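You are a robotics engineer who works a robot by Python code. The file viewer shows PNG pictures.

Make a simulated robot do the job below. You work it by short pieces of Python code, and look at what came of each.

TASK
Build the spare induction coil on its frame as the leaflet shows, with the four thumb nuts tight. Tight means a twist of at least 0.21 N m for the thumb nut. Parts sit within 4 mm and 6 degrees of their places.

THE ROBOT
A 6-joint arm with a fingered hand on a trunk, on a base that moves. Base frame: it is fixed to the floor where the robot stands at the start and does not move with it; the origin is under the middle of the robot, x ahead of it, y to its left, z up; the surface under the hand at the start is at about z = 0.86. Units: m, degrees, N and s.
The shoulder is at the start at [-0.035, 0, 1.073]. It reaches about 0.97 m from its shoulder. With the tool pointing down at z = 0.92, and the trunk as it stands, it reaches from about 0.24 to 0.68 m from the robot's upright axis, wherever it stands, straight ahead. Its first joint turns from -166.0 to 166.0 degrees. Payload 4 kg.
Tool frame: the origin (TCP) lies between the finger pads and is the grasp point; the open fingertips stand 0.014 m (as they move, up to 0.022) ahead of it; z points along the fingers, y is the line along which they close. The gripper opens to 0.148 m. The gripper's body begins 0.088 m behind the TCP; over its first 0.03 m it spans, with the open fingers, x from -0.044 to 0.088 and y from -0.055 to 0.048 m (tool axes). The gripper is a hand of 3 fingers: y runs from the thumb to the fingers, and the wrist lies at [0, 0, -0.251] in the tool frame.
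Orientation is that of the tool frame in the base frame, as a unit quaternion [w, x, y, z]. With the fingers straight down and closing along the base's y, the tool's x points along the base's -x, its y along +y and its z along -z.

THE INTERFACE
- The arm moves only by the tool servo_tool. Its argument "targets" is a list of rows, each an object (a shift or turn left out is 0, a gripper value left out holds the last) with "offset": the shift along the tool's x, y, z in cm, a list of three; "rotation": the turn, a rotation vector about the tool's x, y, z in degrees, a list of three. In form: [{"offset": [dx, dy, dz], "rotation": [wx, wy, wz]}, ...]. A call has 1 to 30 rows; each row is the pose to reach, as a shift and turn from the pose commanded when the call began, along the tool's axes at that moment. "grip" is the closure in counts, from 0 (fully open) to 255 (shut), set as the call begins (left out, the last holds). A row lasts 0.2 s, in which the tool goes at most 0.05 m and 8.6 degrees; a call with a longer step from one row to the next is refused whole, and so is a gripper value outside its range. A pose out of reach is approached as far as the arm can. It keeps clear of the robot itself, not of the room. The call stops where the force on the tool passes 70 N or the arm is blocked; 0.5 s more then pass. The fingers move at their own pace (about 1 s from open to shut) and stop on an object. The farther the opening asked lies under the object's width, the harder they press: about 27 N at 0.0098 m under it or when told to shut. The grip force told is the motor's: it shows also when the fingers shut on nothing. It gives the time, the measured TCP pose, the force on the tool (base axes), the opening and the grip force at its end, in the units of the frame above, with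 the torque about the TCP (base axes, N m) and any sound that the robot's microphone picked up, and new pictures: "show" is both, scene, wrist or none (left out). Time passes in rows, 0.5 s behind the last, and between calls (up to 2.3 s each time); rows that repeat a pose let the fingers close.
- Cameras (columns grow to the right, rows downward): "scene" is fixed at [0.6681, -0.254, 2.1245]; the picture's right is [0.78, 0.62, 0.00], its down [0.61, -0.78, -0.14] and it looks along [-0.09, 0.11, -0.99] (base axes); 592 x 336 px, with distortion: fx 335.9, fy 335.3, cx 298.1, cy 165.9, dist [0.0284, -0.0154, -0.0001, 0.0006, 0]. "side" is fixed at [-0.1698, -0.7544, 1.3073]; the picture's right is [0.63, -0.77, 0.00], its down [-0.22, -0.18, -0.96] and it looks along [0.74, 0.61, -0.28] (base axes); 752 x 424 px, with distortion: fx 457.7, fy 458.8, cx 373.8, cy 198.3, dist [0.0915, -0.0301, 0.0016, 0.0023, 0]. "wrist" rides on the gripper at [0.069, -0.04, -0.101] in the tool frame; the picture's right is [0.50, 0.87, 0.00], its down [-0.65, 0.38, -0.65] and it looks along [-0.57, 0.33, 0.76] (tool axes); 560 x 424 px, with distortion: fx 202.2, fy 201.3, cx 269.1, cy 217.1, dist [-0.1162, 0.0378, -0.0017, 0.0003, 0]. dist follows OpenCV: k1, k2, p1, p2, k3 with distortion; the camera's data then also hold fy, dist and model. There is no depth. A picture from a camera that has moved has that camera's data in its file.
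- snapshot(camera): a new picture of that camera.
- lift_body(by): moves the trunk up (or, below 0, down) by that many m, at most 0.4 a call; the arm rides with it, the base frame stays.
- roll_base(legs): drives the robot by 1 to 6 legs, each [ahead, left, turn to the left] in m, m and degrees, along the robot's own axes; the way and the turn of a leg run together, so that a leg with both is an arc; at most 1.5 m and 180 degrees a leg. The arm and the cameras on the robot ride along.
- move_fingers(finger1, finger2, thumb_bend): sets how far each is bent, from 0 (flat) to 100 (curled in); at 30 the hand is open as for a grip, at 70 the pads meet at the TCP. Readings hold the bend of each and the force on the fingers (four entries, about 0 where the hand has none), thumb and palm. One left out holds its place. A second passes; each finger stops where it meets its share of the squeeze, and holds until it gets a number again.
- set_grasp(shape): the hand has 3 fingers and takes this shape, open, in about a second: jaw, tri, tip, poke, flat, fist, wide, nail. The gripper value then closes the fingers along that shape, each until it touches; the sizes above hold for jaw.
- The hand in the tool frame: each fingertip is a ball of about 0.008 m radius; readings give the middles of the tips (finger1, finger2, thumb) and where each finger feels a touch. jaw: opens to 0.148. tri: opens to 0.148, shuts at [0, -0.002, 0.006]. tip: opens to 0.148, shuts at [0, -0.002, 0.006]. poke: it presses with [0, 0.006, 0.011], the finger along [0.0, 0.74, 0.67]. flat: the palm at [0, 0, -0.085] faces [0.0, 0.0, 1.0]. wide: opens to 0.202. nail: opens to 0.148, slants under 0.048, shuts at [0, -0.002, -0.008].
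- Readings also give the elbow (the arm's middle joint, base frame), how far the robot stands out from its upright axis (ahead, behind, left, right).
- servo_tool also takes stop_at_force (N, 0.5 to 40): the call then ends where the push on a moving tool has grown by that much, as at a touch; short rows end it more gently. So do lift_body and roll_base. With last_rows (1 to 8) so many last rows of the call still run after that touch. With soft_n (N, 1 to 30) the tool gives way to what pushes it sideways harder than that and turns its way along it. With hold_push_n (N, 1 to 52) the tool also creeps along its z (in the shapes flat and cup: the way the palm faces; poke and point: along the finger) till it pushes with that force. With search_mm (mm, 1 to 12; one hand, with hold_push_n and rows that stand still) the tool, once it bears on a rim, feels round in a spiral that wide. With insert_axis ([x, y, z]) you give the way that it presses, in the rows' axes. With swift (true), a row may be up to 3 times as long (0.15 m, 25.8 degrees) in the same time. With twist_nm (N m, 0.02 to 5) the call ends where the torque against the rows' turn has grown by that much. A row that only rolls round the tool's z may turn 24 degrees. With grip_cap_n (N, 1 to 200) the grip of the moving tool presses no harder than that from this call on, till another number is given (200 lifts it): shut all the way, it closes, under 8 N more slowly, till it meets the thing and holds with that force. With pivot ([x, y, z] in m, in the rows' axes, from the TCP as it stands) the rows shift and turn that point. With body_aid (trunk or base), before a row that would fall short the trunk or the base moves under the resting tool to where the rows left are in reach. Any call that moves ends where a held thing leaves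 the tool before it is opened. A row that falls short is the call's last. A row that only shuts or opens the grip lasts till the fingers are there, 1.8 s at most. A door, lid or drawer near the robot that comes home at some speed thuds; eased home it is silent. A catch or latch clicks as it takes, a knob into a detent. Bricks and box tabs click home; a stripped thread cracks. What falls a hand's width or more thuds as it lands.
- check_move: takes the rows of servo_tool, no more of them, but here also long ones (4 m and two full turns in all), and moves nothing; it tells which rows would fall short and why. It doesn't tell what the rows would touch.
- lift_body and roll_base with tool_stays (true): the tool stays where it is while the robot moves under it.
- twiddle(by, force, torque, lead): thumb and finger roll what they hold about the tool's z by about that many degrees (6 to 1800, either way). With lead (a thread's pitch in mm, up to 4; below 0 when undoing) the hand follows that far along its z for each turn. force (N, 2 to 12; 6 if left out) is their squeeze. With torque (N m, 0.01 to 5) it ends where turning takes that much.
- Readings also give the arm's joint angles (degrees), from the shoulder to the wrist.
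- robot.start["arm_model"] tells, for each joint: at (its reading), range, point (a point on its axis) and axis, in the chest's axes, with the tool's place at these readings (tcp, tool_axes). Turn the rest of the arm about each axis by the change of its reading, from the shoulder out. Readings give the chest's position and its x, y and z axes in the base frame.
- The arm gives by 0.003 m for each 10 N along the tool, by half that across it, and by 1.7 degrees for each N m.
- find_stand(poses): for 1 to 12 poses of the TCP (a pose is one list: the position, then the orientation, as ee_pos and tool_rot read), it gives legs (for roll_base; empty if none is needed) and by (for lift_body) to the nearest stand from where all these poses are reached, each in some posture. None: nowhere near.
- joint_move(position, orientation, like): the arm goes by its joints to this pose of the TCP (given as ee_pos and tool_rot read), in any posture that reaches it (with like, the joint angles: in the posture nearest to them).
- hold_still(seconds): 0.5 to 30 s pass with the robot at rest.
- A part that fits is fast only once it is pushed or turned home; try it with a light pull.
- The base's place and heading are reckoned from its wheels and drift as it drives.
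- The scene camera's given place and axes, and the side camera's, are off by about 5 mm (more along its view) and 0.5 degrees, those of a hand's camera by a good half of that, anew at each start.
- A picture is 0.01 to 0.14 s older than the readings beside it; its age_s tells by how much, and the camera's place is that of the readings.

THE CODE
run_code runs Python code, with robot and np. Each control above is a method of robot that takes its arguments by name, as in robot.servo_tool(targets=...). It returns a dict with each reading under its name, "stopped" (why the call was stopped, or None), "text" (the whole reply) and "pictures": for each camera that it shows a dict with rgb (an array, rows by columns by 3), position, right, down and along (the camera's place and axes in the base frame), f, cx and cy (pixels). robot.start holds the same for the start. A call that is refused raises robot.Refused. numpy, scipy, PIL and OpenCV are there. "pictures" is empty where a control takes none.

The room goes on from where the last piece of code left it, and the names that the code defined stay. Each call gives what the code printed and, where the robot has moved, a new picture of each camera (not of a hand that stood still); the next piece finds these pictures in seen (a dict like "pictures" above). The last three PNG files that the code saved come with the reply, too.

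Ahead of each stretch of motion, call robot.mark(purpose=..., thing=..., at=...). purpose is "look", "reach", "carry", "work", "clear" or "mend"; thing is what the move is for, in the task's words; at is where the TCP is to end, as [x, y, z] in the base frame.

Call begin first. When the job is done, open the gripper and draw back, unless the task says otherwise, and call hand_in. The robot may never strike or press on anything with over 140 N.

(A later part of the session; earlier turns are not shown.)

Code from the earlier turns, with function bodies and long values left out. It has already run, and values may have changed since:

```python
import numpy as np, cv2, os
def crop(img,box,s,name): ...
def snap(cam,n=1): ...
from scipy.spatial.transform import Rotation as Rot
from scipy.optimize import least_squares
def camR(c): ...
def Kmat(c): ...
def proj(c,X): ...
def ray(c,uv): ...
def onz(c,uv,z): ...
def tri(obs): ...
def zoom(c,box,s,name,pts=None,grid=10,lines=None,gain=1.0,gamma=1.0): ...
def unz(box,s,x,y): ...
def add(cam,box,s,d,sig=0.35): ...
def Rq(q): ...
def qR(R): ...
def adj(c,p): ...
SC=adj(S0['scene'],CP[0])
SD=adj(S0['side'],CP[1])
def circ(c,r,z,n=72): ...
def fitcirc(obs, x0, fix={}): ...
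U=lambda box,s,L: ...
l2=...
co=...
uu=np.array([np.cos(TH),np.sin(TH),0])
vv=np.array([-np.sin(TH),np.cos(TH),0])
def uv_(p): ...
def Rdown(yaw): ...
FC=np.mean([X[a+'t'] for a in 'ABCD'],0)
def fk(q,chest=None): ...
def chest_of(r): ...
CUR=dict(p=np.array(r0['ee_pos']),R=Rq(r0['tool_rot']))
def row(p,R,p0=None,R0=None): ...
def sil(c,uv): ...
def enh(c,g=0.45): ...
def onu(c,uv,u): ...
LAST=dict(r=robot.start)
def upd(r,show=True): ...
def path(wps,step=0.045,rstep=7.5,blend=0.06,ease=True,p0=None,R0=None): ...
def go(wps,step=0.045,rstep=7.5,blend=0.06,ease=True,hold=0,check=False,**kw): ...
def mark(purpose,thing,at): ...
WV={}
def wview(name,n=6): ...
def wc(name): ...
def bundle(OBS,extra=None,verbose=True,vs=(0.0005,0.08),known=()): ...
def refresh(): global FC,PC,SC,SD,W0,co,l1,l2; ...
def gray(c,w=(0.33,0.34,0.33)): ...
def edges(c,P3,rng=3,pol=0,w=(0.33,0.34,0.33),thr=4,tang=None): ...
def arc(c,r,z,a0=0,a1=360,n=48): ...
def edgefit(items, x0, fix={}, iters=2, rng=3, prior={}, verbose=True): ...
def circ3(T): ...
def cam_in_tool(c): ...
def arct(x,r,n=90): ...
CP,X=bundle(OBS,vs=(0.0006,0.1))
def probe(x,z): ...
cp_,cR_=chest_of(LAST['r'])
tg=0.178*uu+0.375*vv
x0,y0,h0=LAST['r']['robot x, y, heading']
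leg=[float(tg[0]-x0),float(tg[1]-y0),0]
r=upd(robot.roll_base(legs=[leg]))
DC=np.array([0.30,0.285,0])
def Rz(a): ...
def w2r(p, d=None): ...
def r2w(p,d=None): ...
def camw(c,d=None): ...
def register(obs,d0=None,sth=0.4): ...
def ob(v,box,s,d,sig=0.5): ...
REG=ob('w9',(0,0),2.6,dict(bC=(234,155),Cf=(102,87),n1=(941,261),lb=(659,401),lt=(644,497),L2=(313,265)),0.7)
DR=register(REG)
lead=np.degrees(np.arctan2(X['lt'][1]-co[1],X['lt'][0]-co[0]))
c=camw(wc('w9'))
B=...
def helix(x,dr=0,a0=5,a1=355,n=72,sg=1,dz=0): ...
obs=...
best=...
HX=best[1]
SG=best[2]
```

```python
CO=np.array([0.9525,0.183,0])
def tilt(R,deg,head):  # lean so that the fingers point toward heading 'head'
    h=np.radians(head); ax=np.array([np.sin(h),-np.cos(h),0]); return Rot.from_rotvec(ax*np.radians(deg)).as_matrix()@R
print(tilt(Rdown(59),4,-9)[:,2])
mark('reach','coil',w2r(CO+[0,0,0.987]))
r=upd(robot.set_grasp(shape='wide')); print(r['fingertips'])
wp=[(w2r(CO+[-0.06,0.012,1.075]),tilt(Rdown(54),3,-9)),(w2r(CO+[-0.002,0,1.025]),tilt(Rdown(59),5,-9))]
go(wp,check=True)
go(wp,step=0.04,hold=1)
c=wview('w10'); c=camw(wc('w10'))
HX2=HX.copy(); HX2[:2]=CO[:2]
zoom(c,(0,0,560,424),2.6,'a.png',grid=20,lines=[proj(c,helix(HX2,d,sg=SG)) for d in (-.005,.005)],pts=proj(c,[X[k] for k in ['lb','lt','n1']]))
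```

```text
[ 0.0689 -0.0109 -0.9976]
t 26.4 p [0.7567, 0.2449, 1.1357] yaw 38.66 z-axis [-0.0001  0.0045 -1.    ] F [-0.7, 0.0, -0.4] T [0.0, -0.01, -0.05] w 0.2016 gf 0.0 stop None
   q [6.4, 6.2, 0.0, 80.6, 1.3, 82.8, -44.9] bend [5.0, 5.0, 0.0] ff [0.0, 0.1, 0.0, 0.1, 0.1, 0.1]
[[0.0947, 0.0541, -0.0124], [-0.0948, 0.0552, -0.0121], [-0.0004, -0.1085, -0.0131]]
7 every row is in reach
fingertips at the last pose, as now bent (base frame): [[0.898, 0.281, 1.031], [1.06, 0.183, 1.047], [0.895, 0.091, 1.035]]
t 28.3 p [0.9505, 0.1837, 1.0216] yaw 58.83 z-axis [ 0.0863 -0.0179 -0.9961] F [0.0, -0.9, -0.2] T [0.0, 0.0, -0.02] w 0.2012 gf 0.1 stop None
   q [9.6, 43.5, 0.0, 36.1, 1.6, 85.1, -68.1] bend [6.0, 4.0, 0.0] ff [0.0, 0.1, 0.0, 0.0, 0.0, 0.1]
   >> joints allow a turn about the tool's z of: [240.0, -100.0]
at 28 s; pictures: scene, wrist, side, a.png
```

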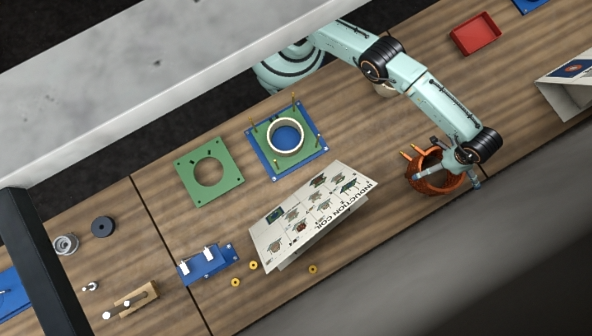

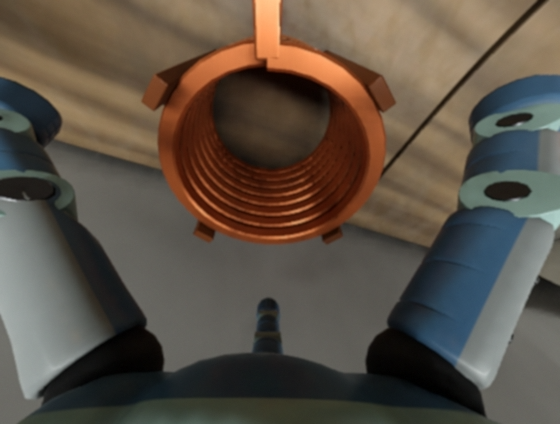

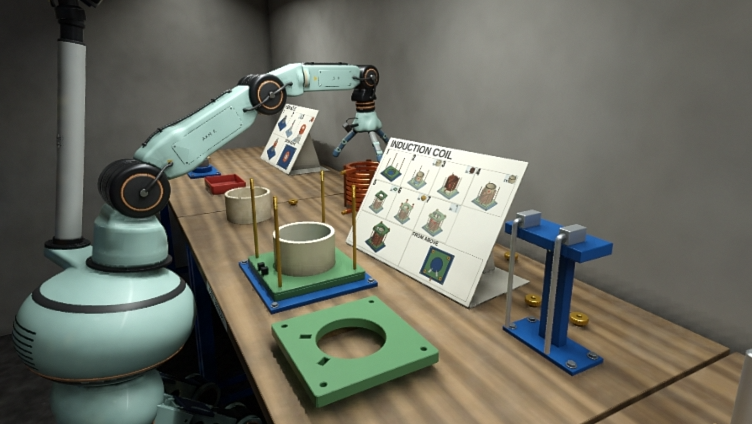

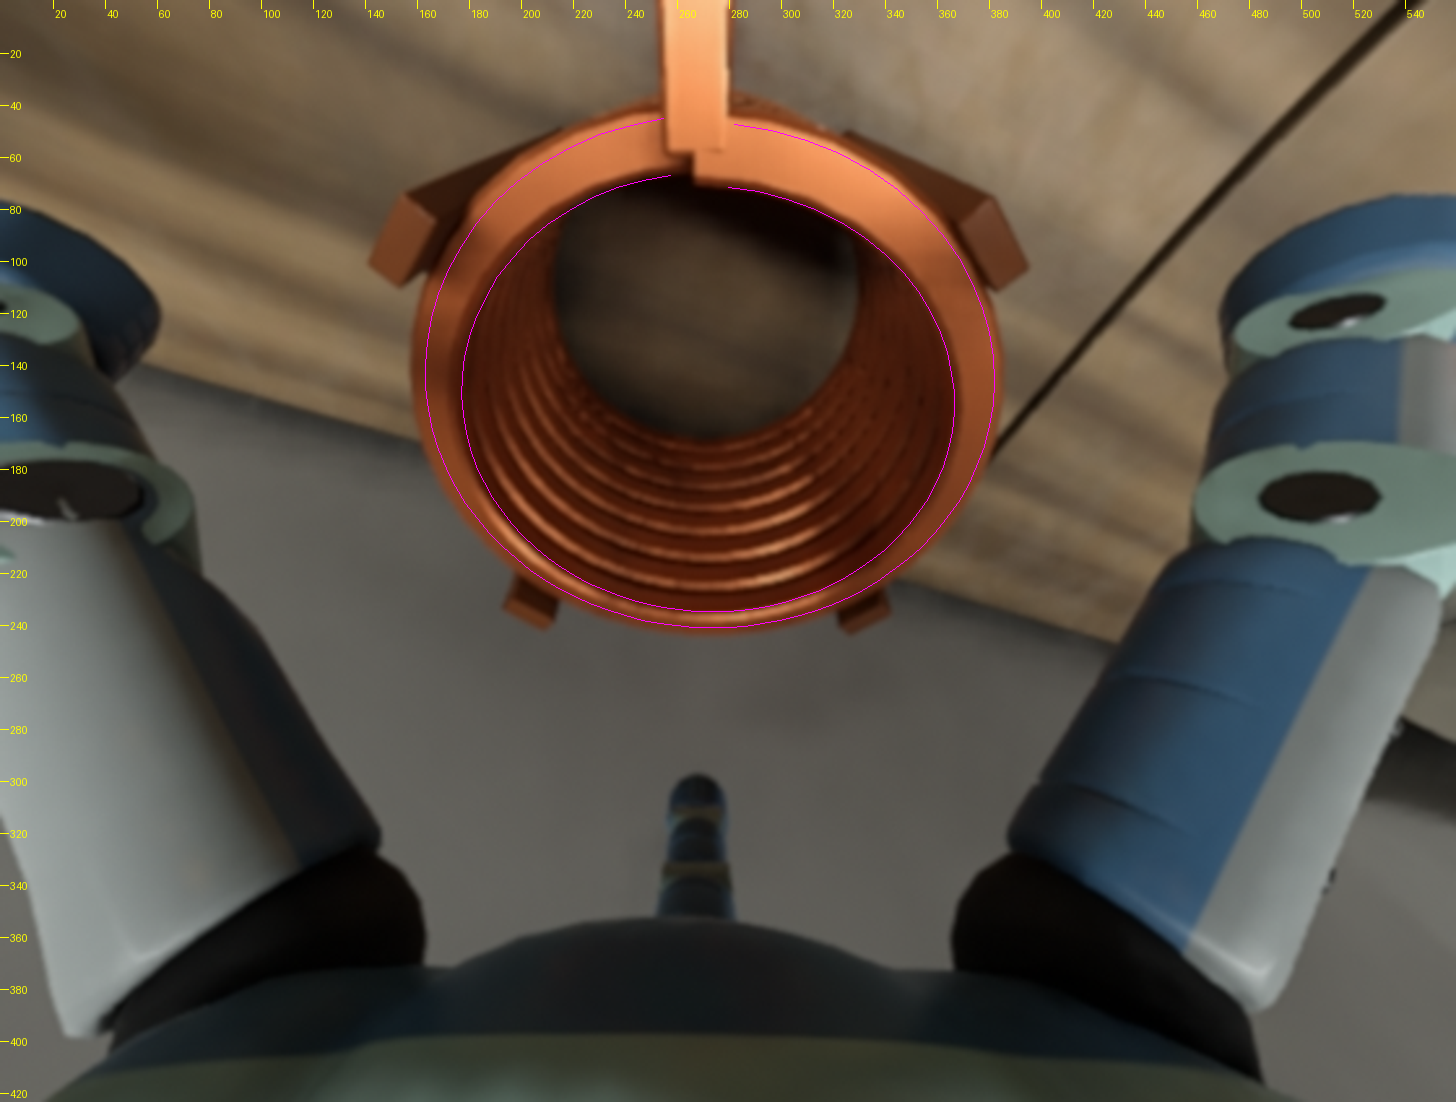

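```python
def bat(x): 
    a=x[4]+np.radians([45,-45,135,-135]); return np.c_[x[0]+x[2]*np.cos(a),x[1]+x[2]*np.sin(a),np.full(4,x[3])]
uvb=U((0,0),2.6,[(404,240),(994,243),(531,607),(863,612)])
c9=camw(wc('w9'))
def res(x):
    Bp=bat(x)
    return np.r_[((proj(c,Bp)-uvb)/0.5).ravel(),((proj(c9,Bp[[0,1,3]])-U((215,135),8,[(137,815),(690,648),(808,1008)]))/0.8).ravel(),((proj(SC,Bp[[0,1,3]])-U((390,90),10,[(285,803),(488,545),(773,762)]))/0.6).ravel()]
s_=least_squares(res,[CO[0],CO[1],0.084,1.0,np.pi],x_scale=0.001); BX=s_.x; print(BX,np.degrees(BX[4]),np.round(s_.fun,1))
CO=np.array([BX[0],BX[1],0]); yawc=np.degrees(BX[4]+DR[2])-120
Rc=tilt(Rdown(yawc),2,-9); tg=w2r(CO+[0.0008,0,0.987])
print(robot.check_move(targets=[row(tg,Rc)])['text'])
```

```text
[0.9506 0.1822 0.0839 0.9987 3.1152] 178.4874794724034 [ 1.2 -1.6 -2.2 -0.7 -0.2  2.1  1.2  1.8  0.8 -1.3  0.8  1.9  0.7  0.2 -0.8  0.4 -0.1 -0.5  0.1 -0.5]
every row is in reach
fingertips at the last pose, as now bent (base frame): [[0.902, 0.281, 0.999], [1.065, 0.182, 1.006], [0.898, 0.092, 1.003]]
at 28 s; pictures: scene, wrist, side
```

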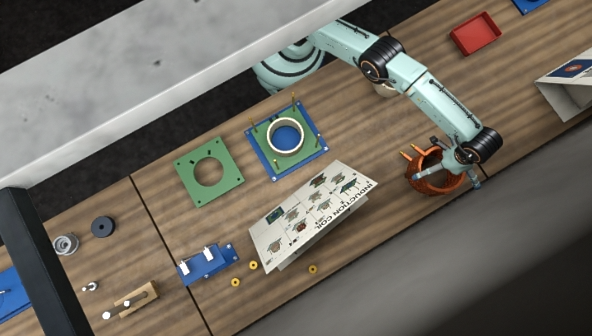

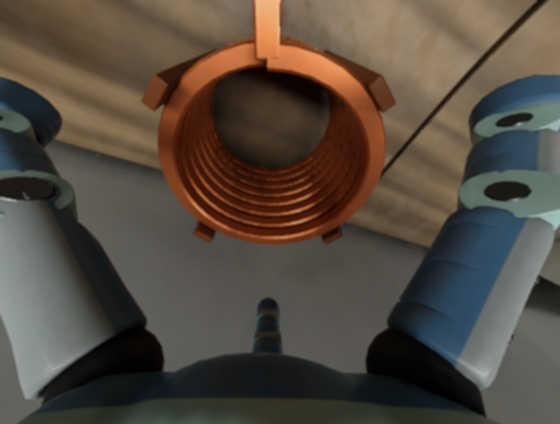

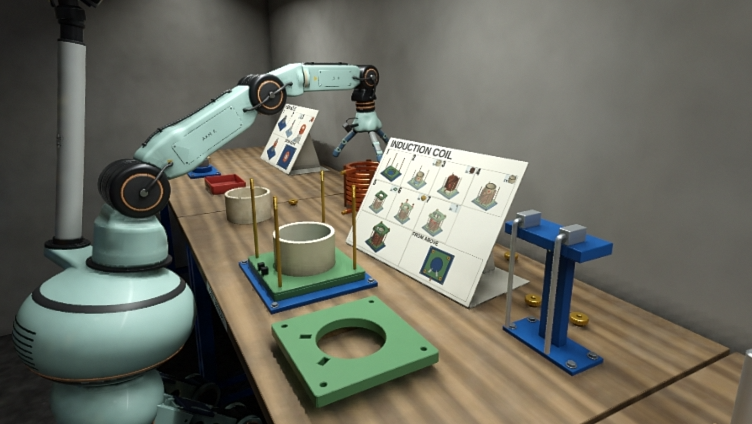

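```python
tg=w2r(CO+[0.0008,0,0.983])
mark('reach','coil',tg)
r=go([(tg,Rc)],step=0.015,grip=30,grip_cap_n=200)
print(r['fingertips'])
c=wview('w11'); c=camw(wc('w11'))
zoom(c,(0,0,560,424),2.6,'a.png',grid=20,pts=proj(c,bat(BX)))
```

```text
t 29.5 p [0.9556, 0.1843, 0.9857] yaw 58.80 z-axis [ 0.0391 -0.0088 -0.9992] F [0.5, 0.7, 0.8] T [-0.03, -0.01, -0.01] w 0.1672 gf 0.0 stop None
   q [9.4, 48.1, 0.0, 33.2, 1.7, 86.2, -67.9] bend [27.0, 26.0, 15.0] ff [0.4, 1.3, 0.0, 0.0, 0.0, 0.0]
   >> touch: [[0.067, 0.0381, -0.0115], [-0.0702, 0.0388, -0.0022], -]
   >> joints allow a turn about the tool's z of: [240.0, -100.0]
[[0.0741, 0.0435, 0.0022], [-0.0766, 0.0439, 0.0011], [-0.0005, -0.092, -0.0017]]
at 30 s; pictures: scene, wrist, side, a.png
```

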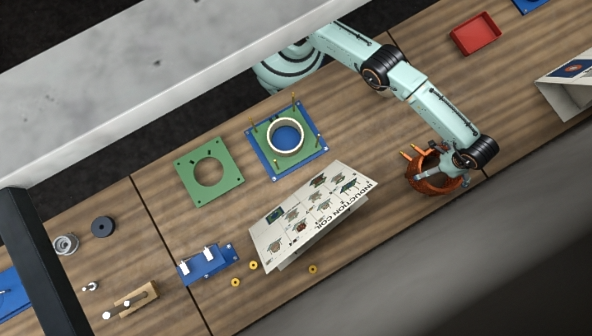

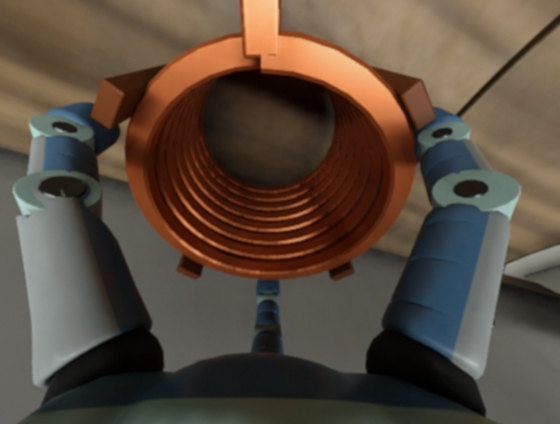

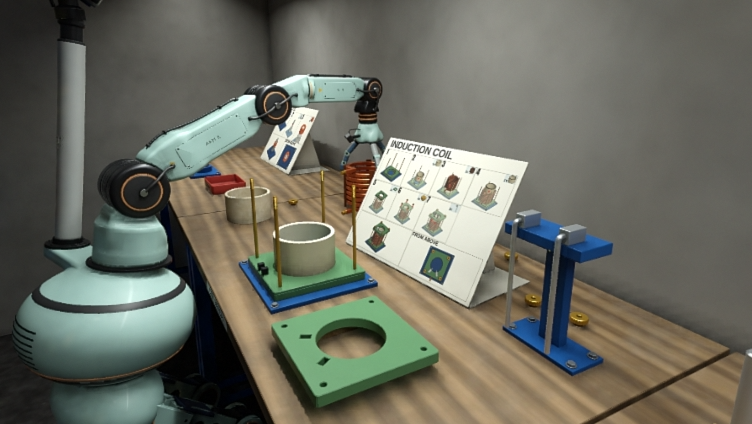

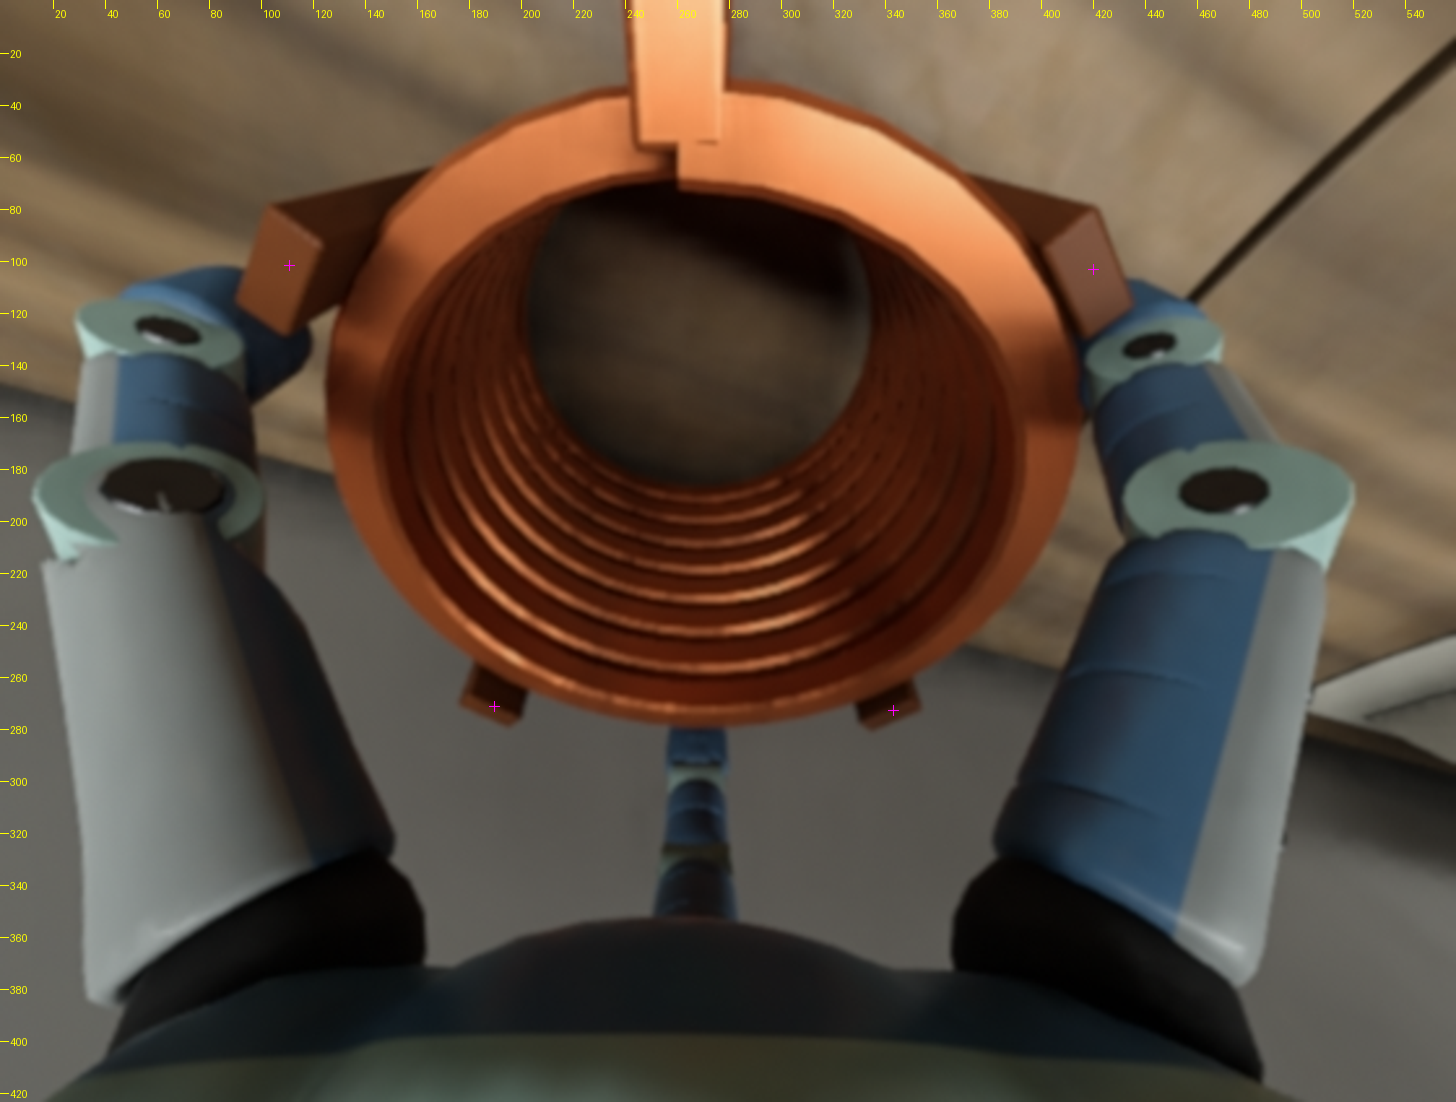

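```python
r=upd(robot.servo_tool(targets=[{}],grip=255)); print(r['fingertips'])
PG=CUR['p'].copy(); RG=CUR['R'].copy()
mark('carry','coil',w2r([FC[0],FC[1],1.012]))
r=go([(PG+[-0.012,0.002,0.015],RG),(PG+[-0.05,0.008,0.04],RG)],step=0.015,hold=1); print(r['fingertips'])
c=wview('w12'); c=camw(wc('w12'))
zoom(c,(0,0,560,424),2.6,'a.png',grid=20)
```

```text
t 30.9 p [0.9549, 0.1858, 0.9857] yaw 58.80 z-axis [ 0.0415 -0.0074 -0.9991] F [0.9, 1.3, 1.6] T [-0.24, -0.21, 0.03] w 0.1545 gf 27.1 stop None
   q [9.4, 47.9, 0.0, 33.4, 1.7, 86.0, -67.9] bend [29.0, 26.0, 24.0] ff [16.6, 15.3, 0.0, 0.1, 13.6, 0.0]
   >> mean force: [0.09, 0.52, 0.69]
   >> touch: [[0.0671, 0.0373, -0.0116], [-0.0697, 0.0394, -0.0012], [0.0001, -0.0813, -0.0002]]
   >> joints allow a turn about the tool's z of: [240.0, -100.0]
[[0.0728, 0.0416, 0.0041], [-0.0764, 0.0431, 0.0038], [0.0, -0.0863, 0.0027]]
t 33.4 p [0.9056, 0.1941, 1.0273] yaw 58.80 z-axis [ 0.031  -0.0004 -0.9995] F [-0.2, 0.3, -16.3] T [0.01, -0.05, -0.03] w 0.1458 gf 27.5 stop None
   q [9.6, 34.0, 0.0, 53.3, 2.0, 80.6, -68.3] bend [31.0, 27.0, 31.0] ff [28.8, 26.3, 0.0, 0.0, 26.4, 0.1]
   >> touch: [[0.066, 0.0375, -0.0076], [-0.0702, 0.0392, 0.0014], [0.0009, -0.0804, 0.0029]]
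   >> joints allow a turn about the tool's z of: [240.0, -100.0]
[[0.0711, 0.0397, 0.0051], [-0.0749, 0.0426, 0.0038], [0.0005, -0.0866, 0.0041]]
at 33 s; pictures: scene, wrist, side, a.png
```

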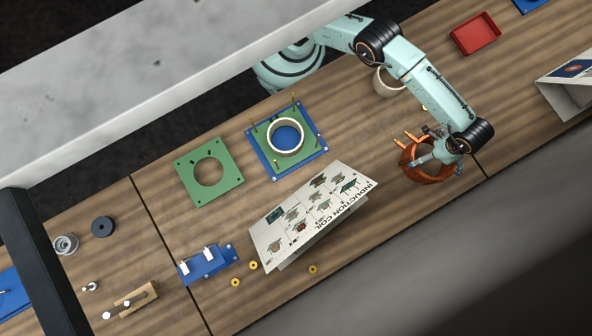

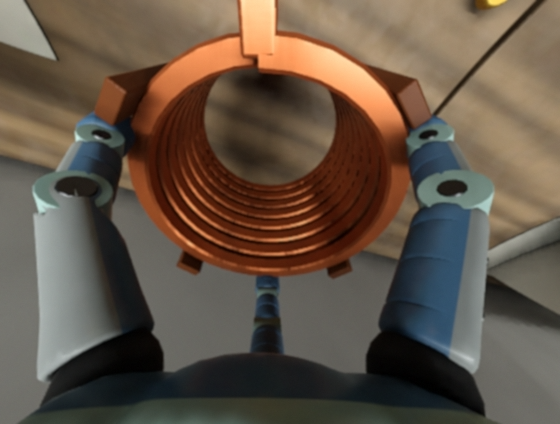

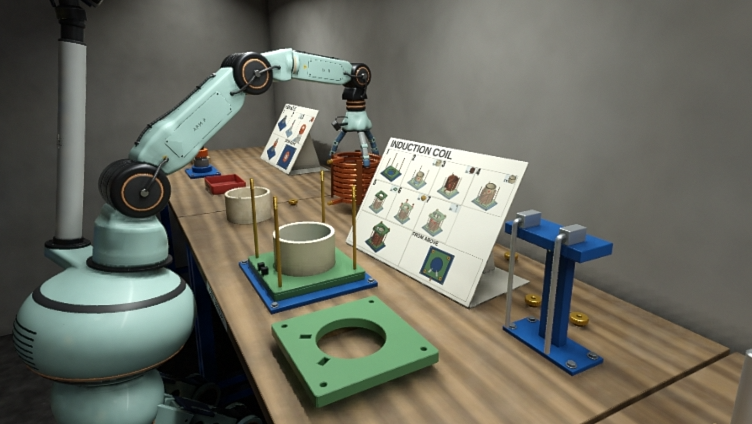

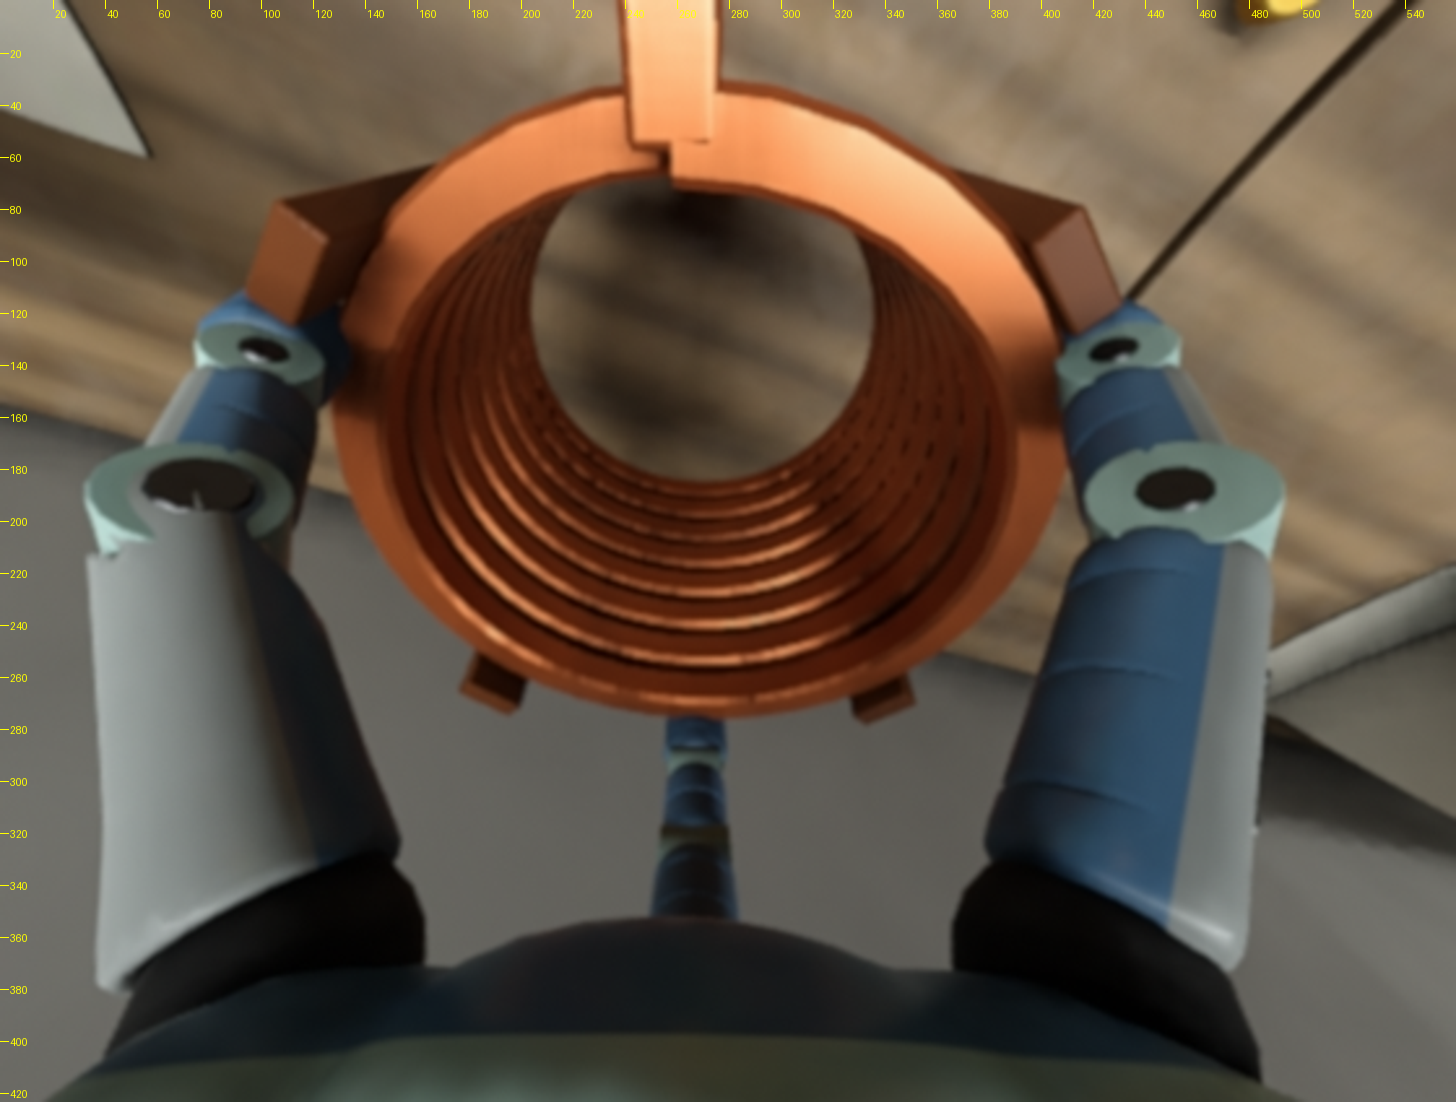

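```python
ps=np.array([cam_in_tool(WV[k])[0] for k in WV]); Rs=np.array([cam_in_tool(WV[k])[1] for k in WV])
print(ps.mean(0),ps.std(0)); print(Rs.mean(0))
a30=np.radians(30); 
CT_p=np.array([0.0693,-0.0400,-0.1010]); u_,s_,vt_=np.linalg.svd(Rs.mean(0)); CT_R=u_@vt_
def tcam(name):   # wrist picture with the camera placed in the tool frame
    q=dict(WV[name]); q['position']=CT_p.copy(); q['right'],q['down'],q['along']=CT_R; return adj(q,CP[2])
def pose_from_view(name):  # tool pose (reckoned) implied by the picture's camera data
    c=WV[name]; R=camR(c).T@CT_R; return c['position']-R@CT_p,R
def coilpose(name,bt,x0,H=0.137):
    c=tcam(name)
    def T(x): return Rot.from_rotvec([x[3],x[4],0]).as_matrix()@Rz(x[5])
    def bats(x):
        a=np.radians([-45,45,-135,135]); return np.c_[0.0839*np.cos(a),0.0839*np.sin(a),np.zeros(4)]@T(x).T+x[:3]
    def bot(x,n=50):
        a=np.radians(np.linspace(75,285,n)); return np.c_[x[6]*np.cos(a),x[6]*np.sin(a),H-0.008+0.0162*(a/(2*np.pi)-0.5)*0]@T(x).T+x[:3]
    uv=U((0,0),2.6,bt); x=np.array(x0,float)
    x[:6]=least_squares(lambda y:np.r_[(proj(c,bats(y))-uv).ravel(),(y[3:5]-x0[3:5])/0.01],x[:6],x_scale=0.001).x
    for it in range(3):
        E=edges(c,bot(x),4 if it==0 else 2,0,(-0.3,1,0.3),thr=2)
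        def res(x):
            p=proj(c,bot(x)); return np.r_[(proj(c,bats(x))-uv).ravel()/0.5,np.array([(p[i]-q)@n for i,q,n,v in E])/1.0]
        s=least_squares(res,x,x_scale=0.001,loss='soft_l1'); x=s.x
    print(name,x[:3],np.degrees(x[3:6]),x[6],len(E),np.round(s.fun[:8]*0.5,1),np.std(s.fun[8:]))
    return x,T(x),zoom(c,(80,20,450,300),3.5,None,grid=20,pts=proj(c,bats(x)),lines=[proj(c,bot(x))])
x0=np.array([0,0,-0.013,0,0,np.radians(-30),0.068])
xa,Ta,im=coilpose('w11',[(279,268),(1088,271),(492,706),(890,708)],x0); im.save('a.png')
xb,Tb,im=coilpose('w12',[(287,260),(1076,267),(490,694),(884,702)],x0); im.save('b.png')
for nm,T in (('w11',Ta),('w12',Tb)):
    p,Rr=pose_from_view(nm); print(nm,'axis',Rr@T[:,2],'lead',np.degrees(np.arctan2(*(Rr@T[:,0])[[1,0]])))
```

```text
[ 0.0692 -0.0402 -0.101 ] [0.0007 0.0008 0.0008]
[[ 0.4996  0.8662  0.0003]
 [-0.6555  0.3782 -0.6537]
 [-0.5663  0.3264  0.7568]]
w11 [ 0.0008 -0.0018 -0.0146] [  0.816    1.3986 -29.7535] 0.06995801847881856 46 [ 0.5 -0.  -0.3 -0.1 -0.9  2.6  0.4  2.5] 0.9969270322283083
w12 [ 0.0003 -0.0034 -0.0112] [ -0.4562   3.1643 -29.7932] 0.06849728534720774 50 [ 0.1 -0.1 -0.2 -0.   0.2  0.1  0.2  2.1] 0.1364266772859607
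w11 axis [ 0.0099 -0.0074 -0.9999] lead 178.44779406502997
w12 axis [-0.0129  0.0352 -0.9993] lead 178.5131416445624
at 33 s; pictures: a.png, b.png
```

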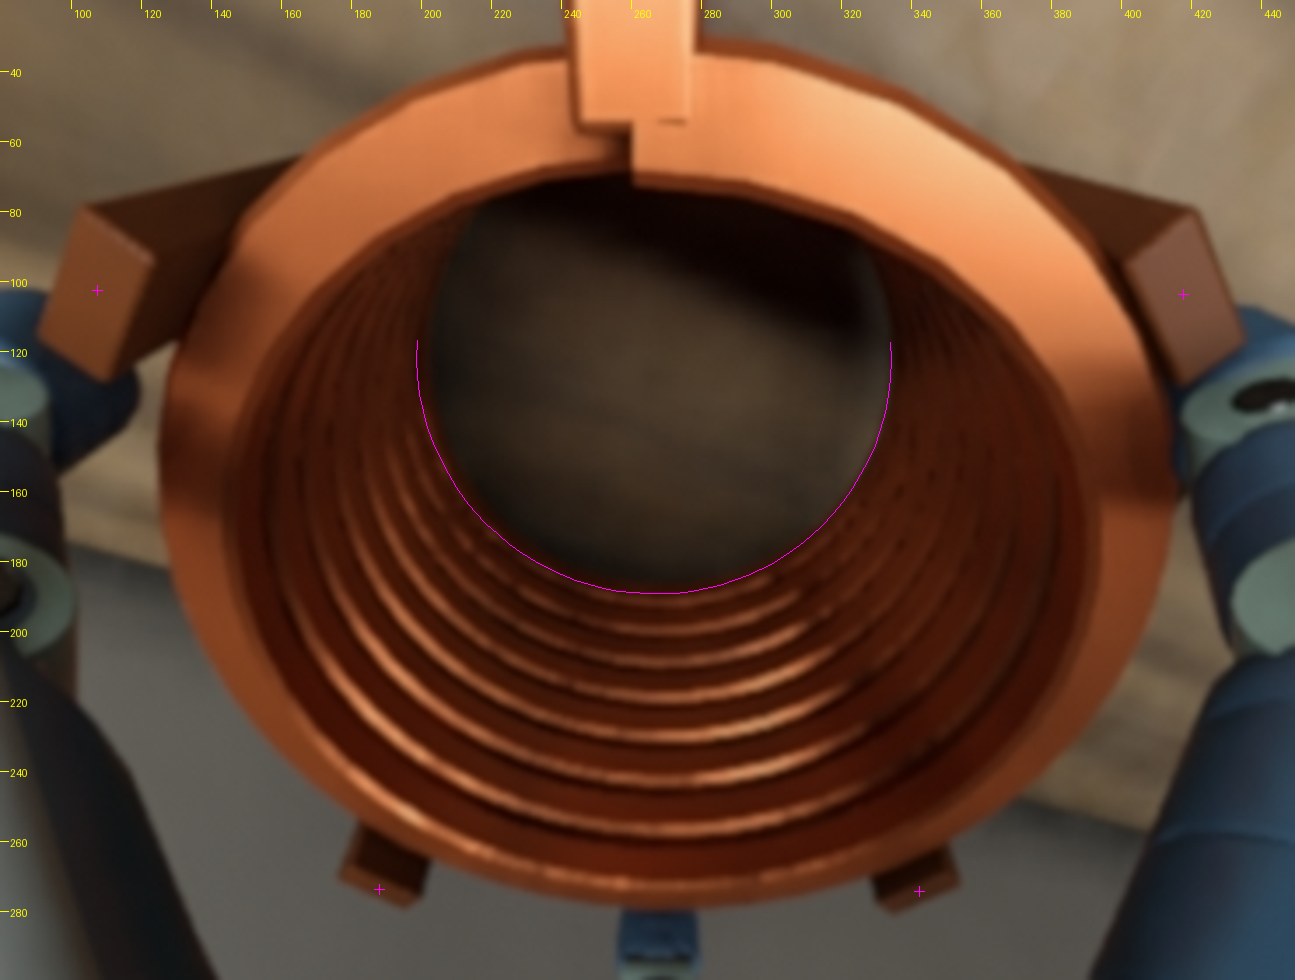

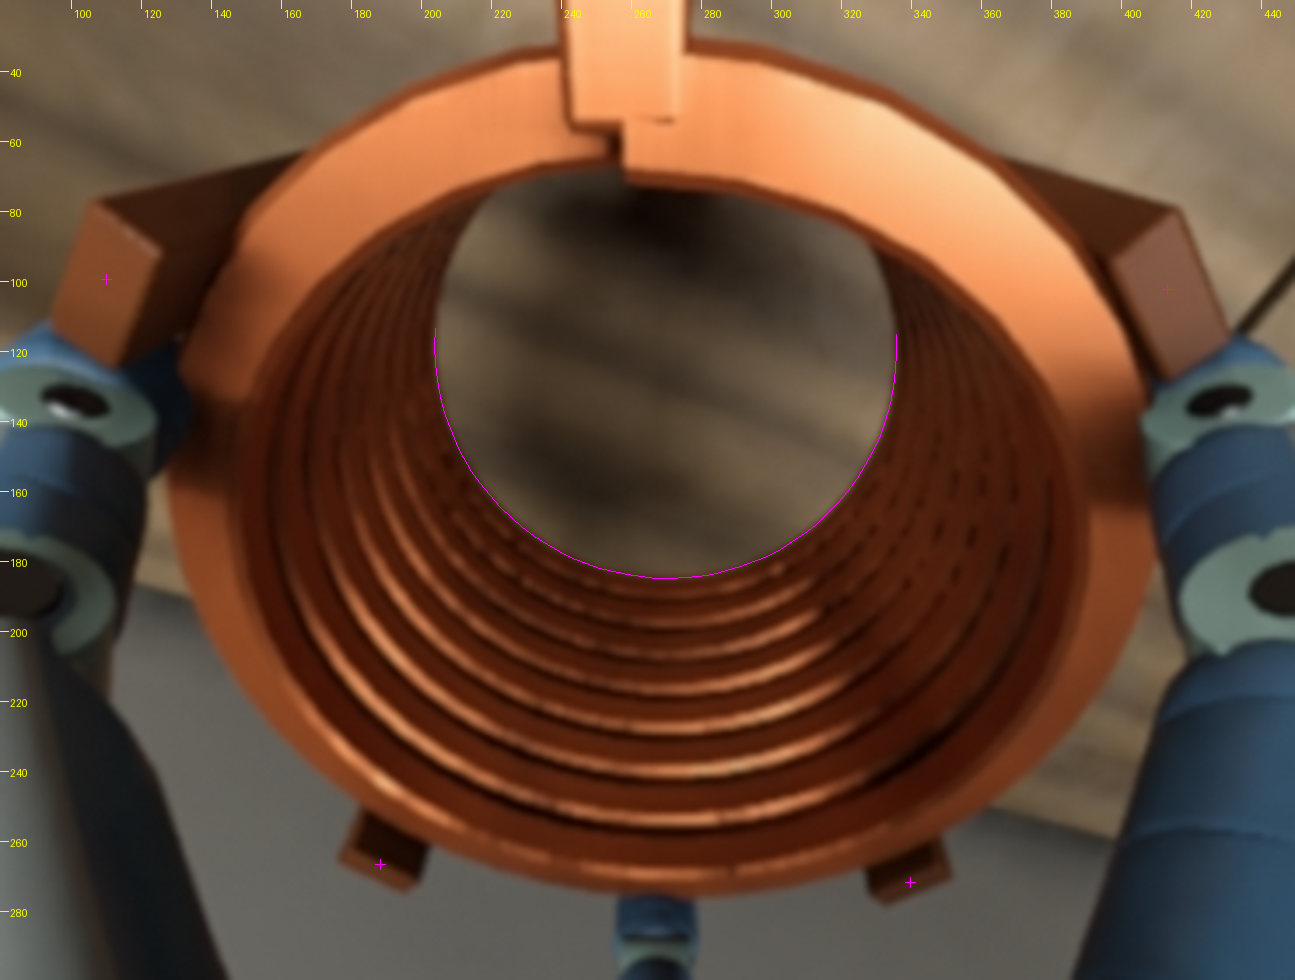

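```python
def lean(R,dxy):  # change the tool's z axis by dxy (small, base axes)
    z=R[:,2]; z2=z+np.r_[dxy,0]; z2/=np.linalg.norm(z2); ax=np.cross(z,z2); return Rot.from_rotvec(ax).as_matrix()@R
Rup=lean(CUR['R'],[0.018,-0.019]); Rf=Rz(np.radians(158.5-178.5))@Rup
ctop=np.array([-0.0008,-0.0025,-0.0112])
def tcp_for(cxy,z,R,pt): 
    q=w2r([cxy[0],cxy[1],0])-R@pt; return np.array([q[0],q[1],z])
LC=np.array([0.4509,-0.049])
Rm=Rz(np.radians(-10))@Rup
wp=[([0.76,0.19,1.16],Rup),([0.62,0.11,1.235],Rm),(tcp_for(LC,1.235,Rf,ctop),Rf),(tcp_for(LC,1.102,Rf,ctop),Rf)]
go(wp,check=True,step=0.04,blend=0.035)
mark('carry','coil',tcp_for(LC,1.014,Rf,ctop))
r=go(wp,step=0.04,blend=0.035,hold=1); print(r['fingertips'])
c=wview('w13'); c=camw(wc('w13'))
zoom(c,(0,0,560,424),2.6,'a.png',grid=20,lines=[proj(c,circ(LC,rr,0.9623)) for rr in (0.058,0.066)],pts=proj(c,[X[k] for k in ['Af','Bf','Cf','Df','At','Bt','Ct','Dt','bA','bB']]))
s=adj(snap('side',6),CP[1]); zoom(s,(230,120,390,300),7,'b.png',lines=[proj(s,circ(LC,0.080,z)) for z in (0.977,1.113)])
```

```text
20 every row is in reach
fingertips at the last pose, as now bent (base frame): [[0.441, 0.036, 1.092], [0.533, -0.076, 1.101], [0.387, -0.098, 1.096]]
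t 36.2 p [0.6124, 0.1053, 1.2387] yaw 48.55 z-axis [ 0.0612 -0.036  -0.9975] F [-0.2, 0.8, -0.4] T [0.0, 0.02, 0.01] w 0.034 gf 27.3 stop stopped in row 12: the held thing left the tool; the commanded pose is now the measured one
   q [35.8, -9.6, 0.0, 85.3, 6.4, 91.8, -83.1] bend [75.0, 75.0, 63.0] ff [0.0, 0.0, 0.0, 0.0, 0.0, 0.0]
   >> joints allow a turn about the tool's z of: [250.0, -80.0]
   >> heard: thud
   >> stopped in row 12: the held thing left the tool; the commanded pose is now the measured one
[[0.0055, 0.0007, -0.006], [-0.0049, 0.0005, -0.0059], [-0.0006, -0.0107, -0.0032]]
at 39 s; pictures: scene, wrist, side, a.png, b.png
```

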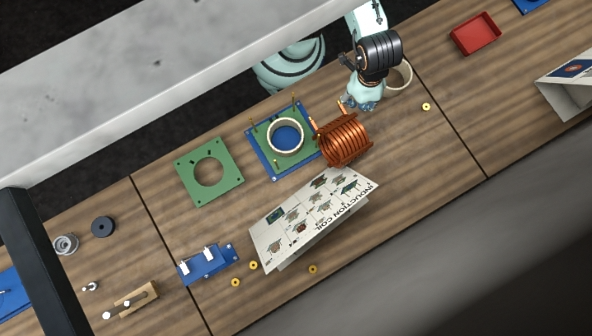

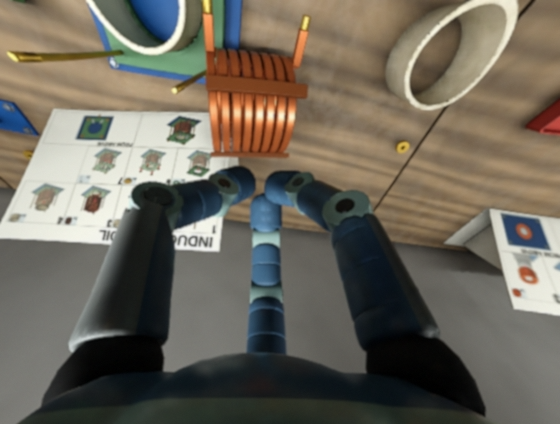

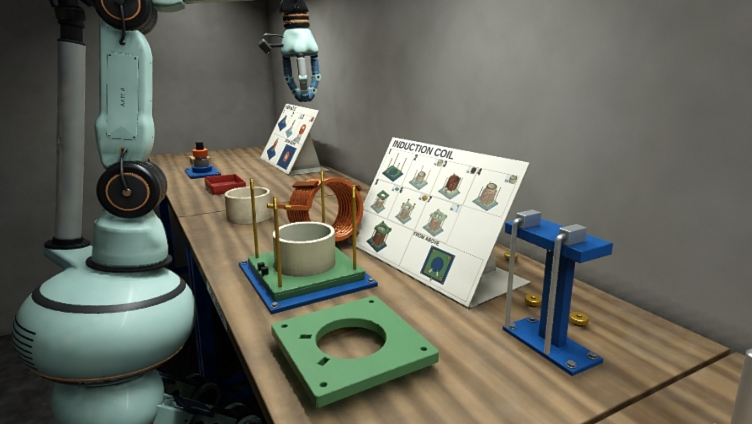

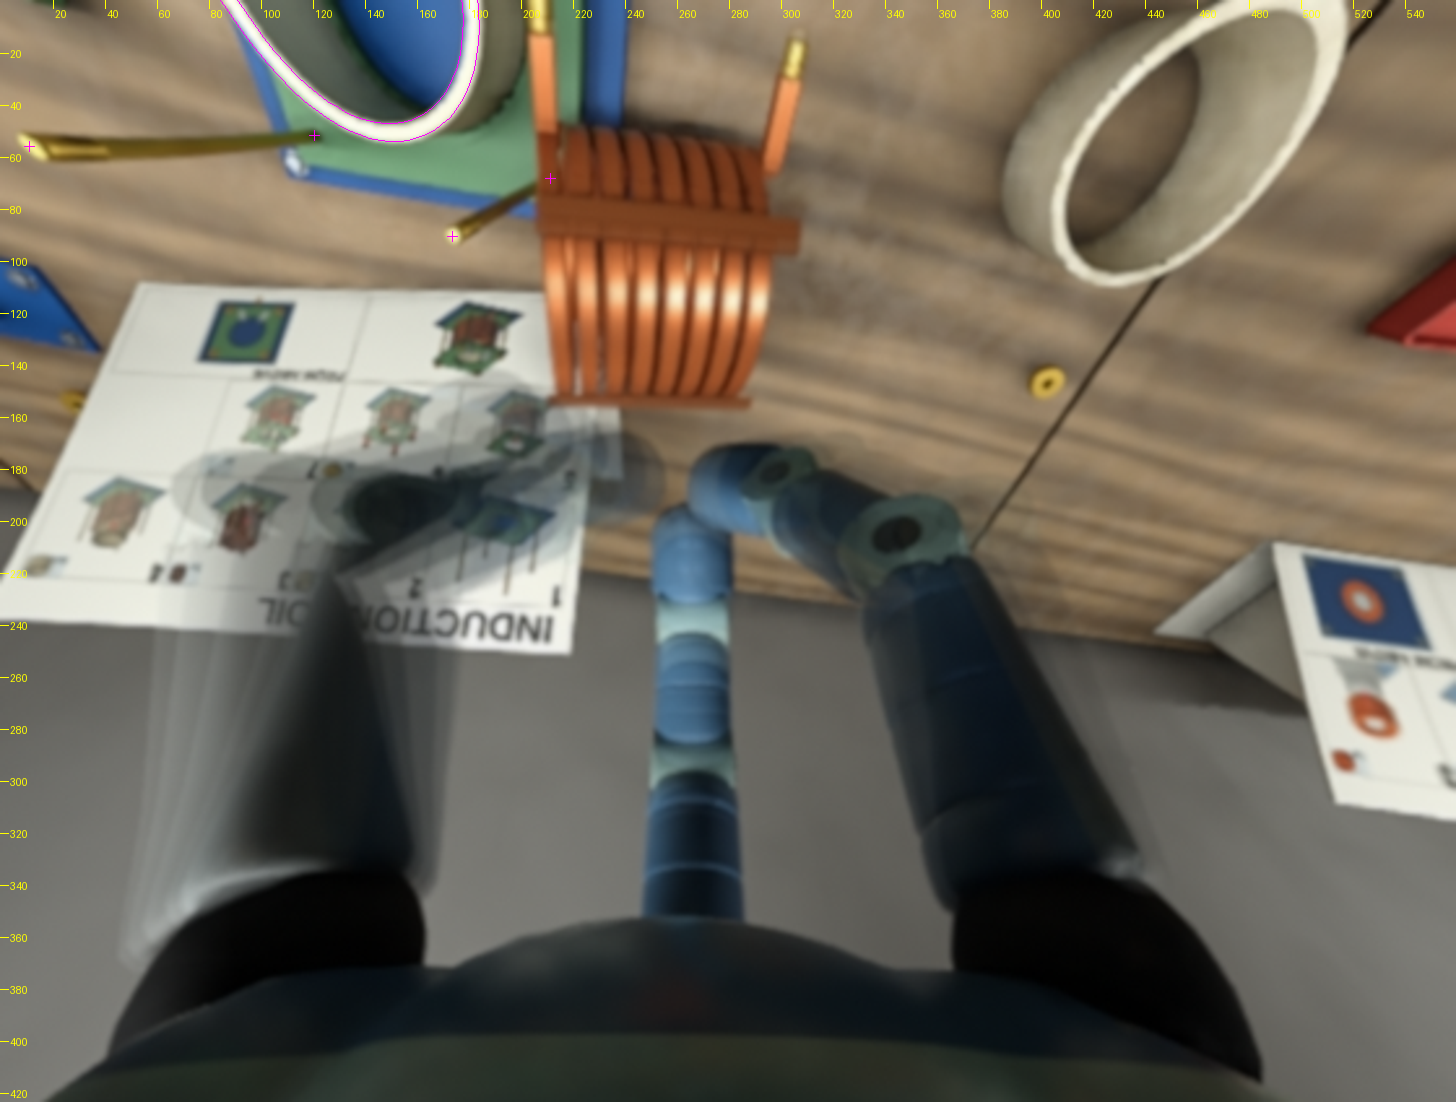

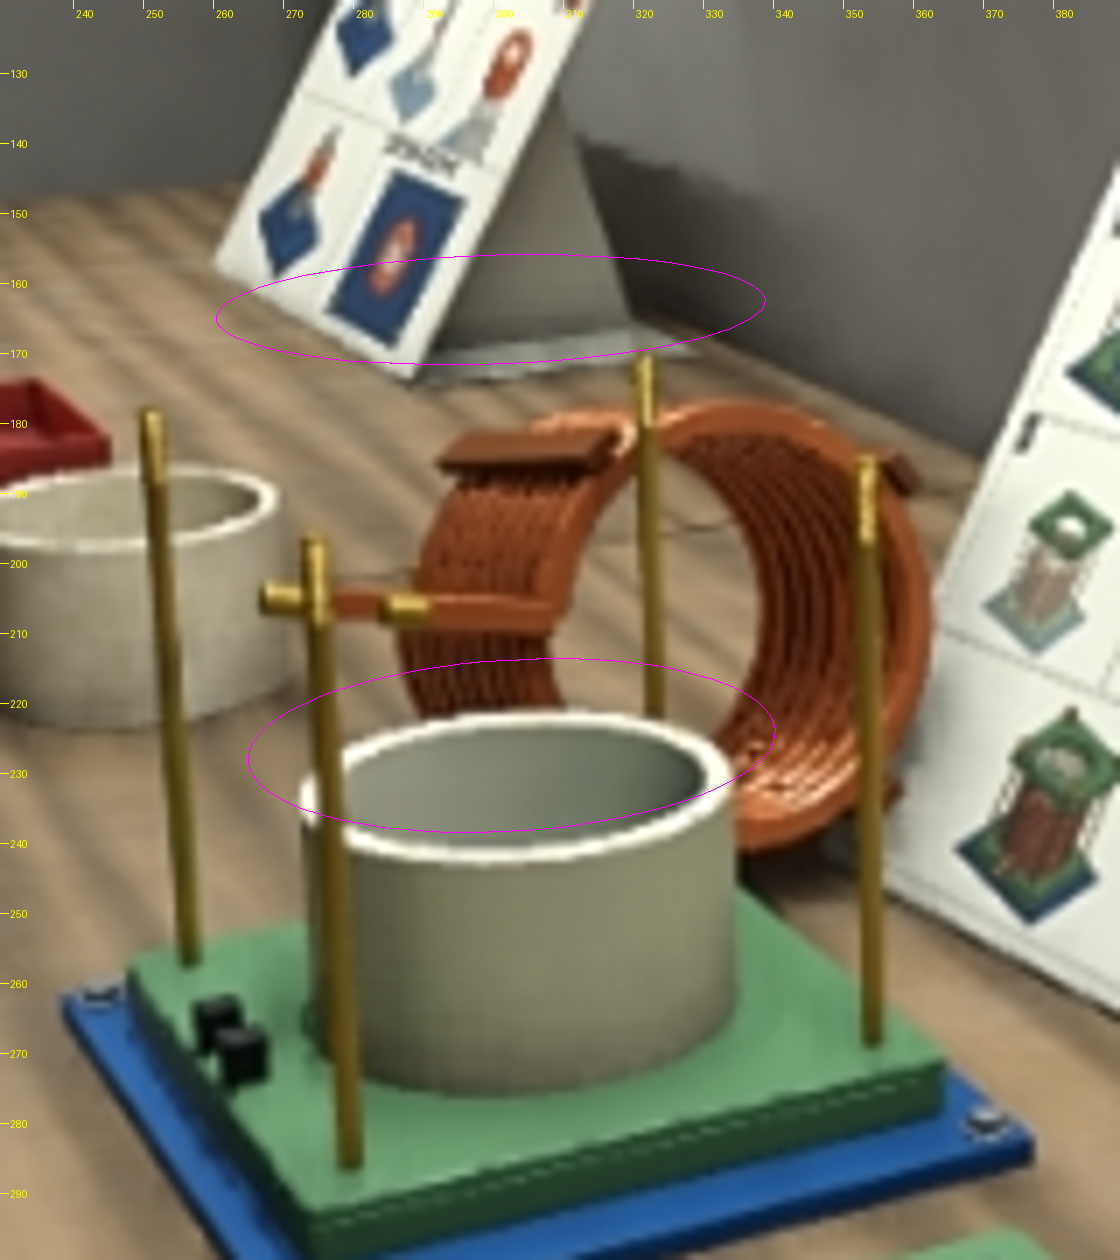

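```python
c=wview('w14',8); c=camw(wc('w14')); s=adj(snap('side',8),CP[1]); sc=adj(snap('scene',12),CP[0])
zoom(c,(180,0,330,170),8,'a.png',grid=10)
zoom(sc,(290,85,390,190),12,'b.png',grid=10,pts=proj(sc,[X[k] for k in ('L1','L2','Cf','Ct','bC')]))
zoom(s,(255,165,375,255),11,'c.png',grid=10,pts=proj(s,[X[k] for k in ('L1','L2','Cf','Ct')]))
s14,sc14=s,sc
```

```text
at 39 s; pictures: a.png, b.png, c.png
```

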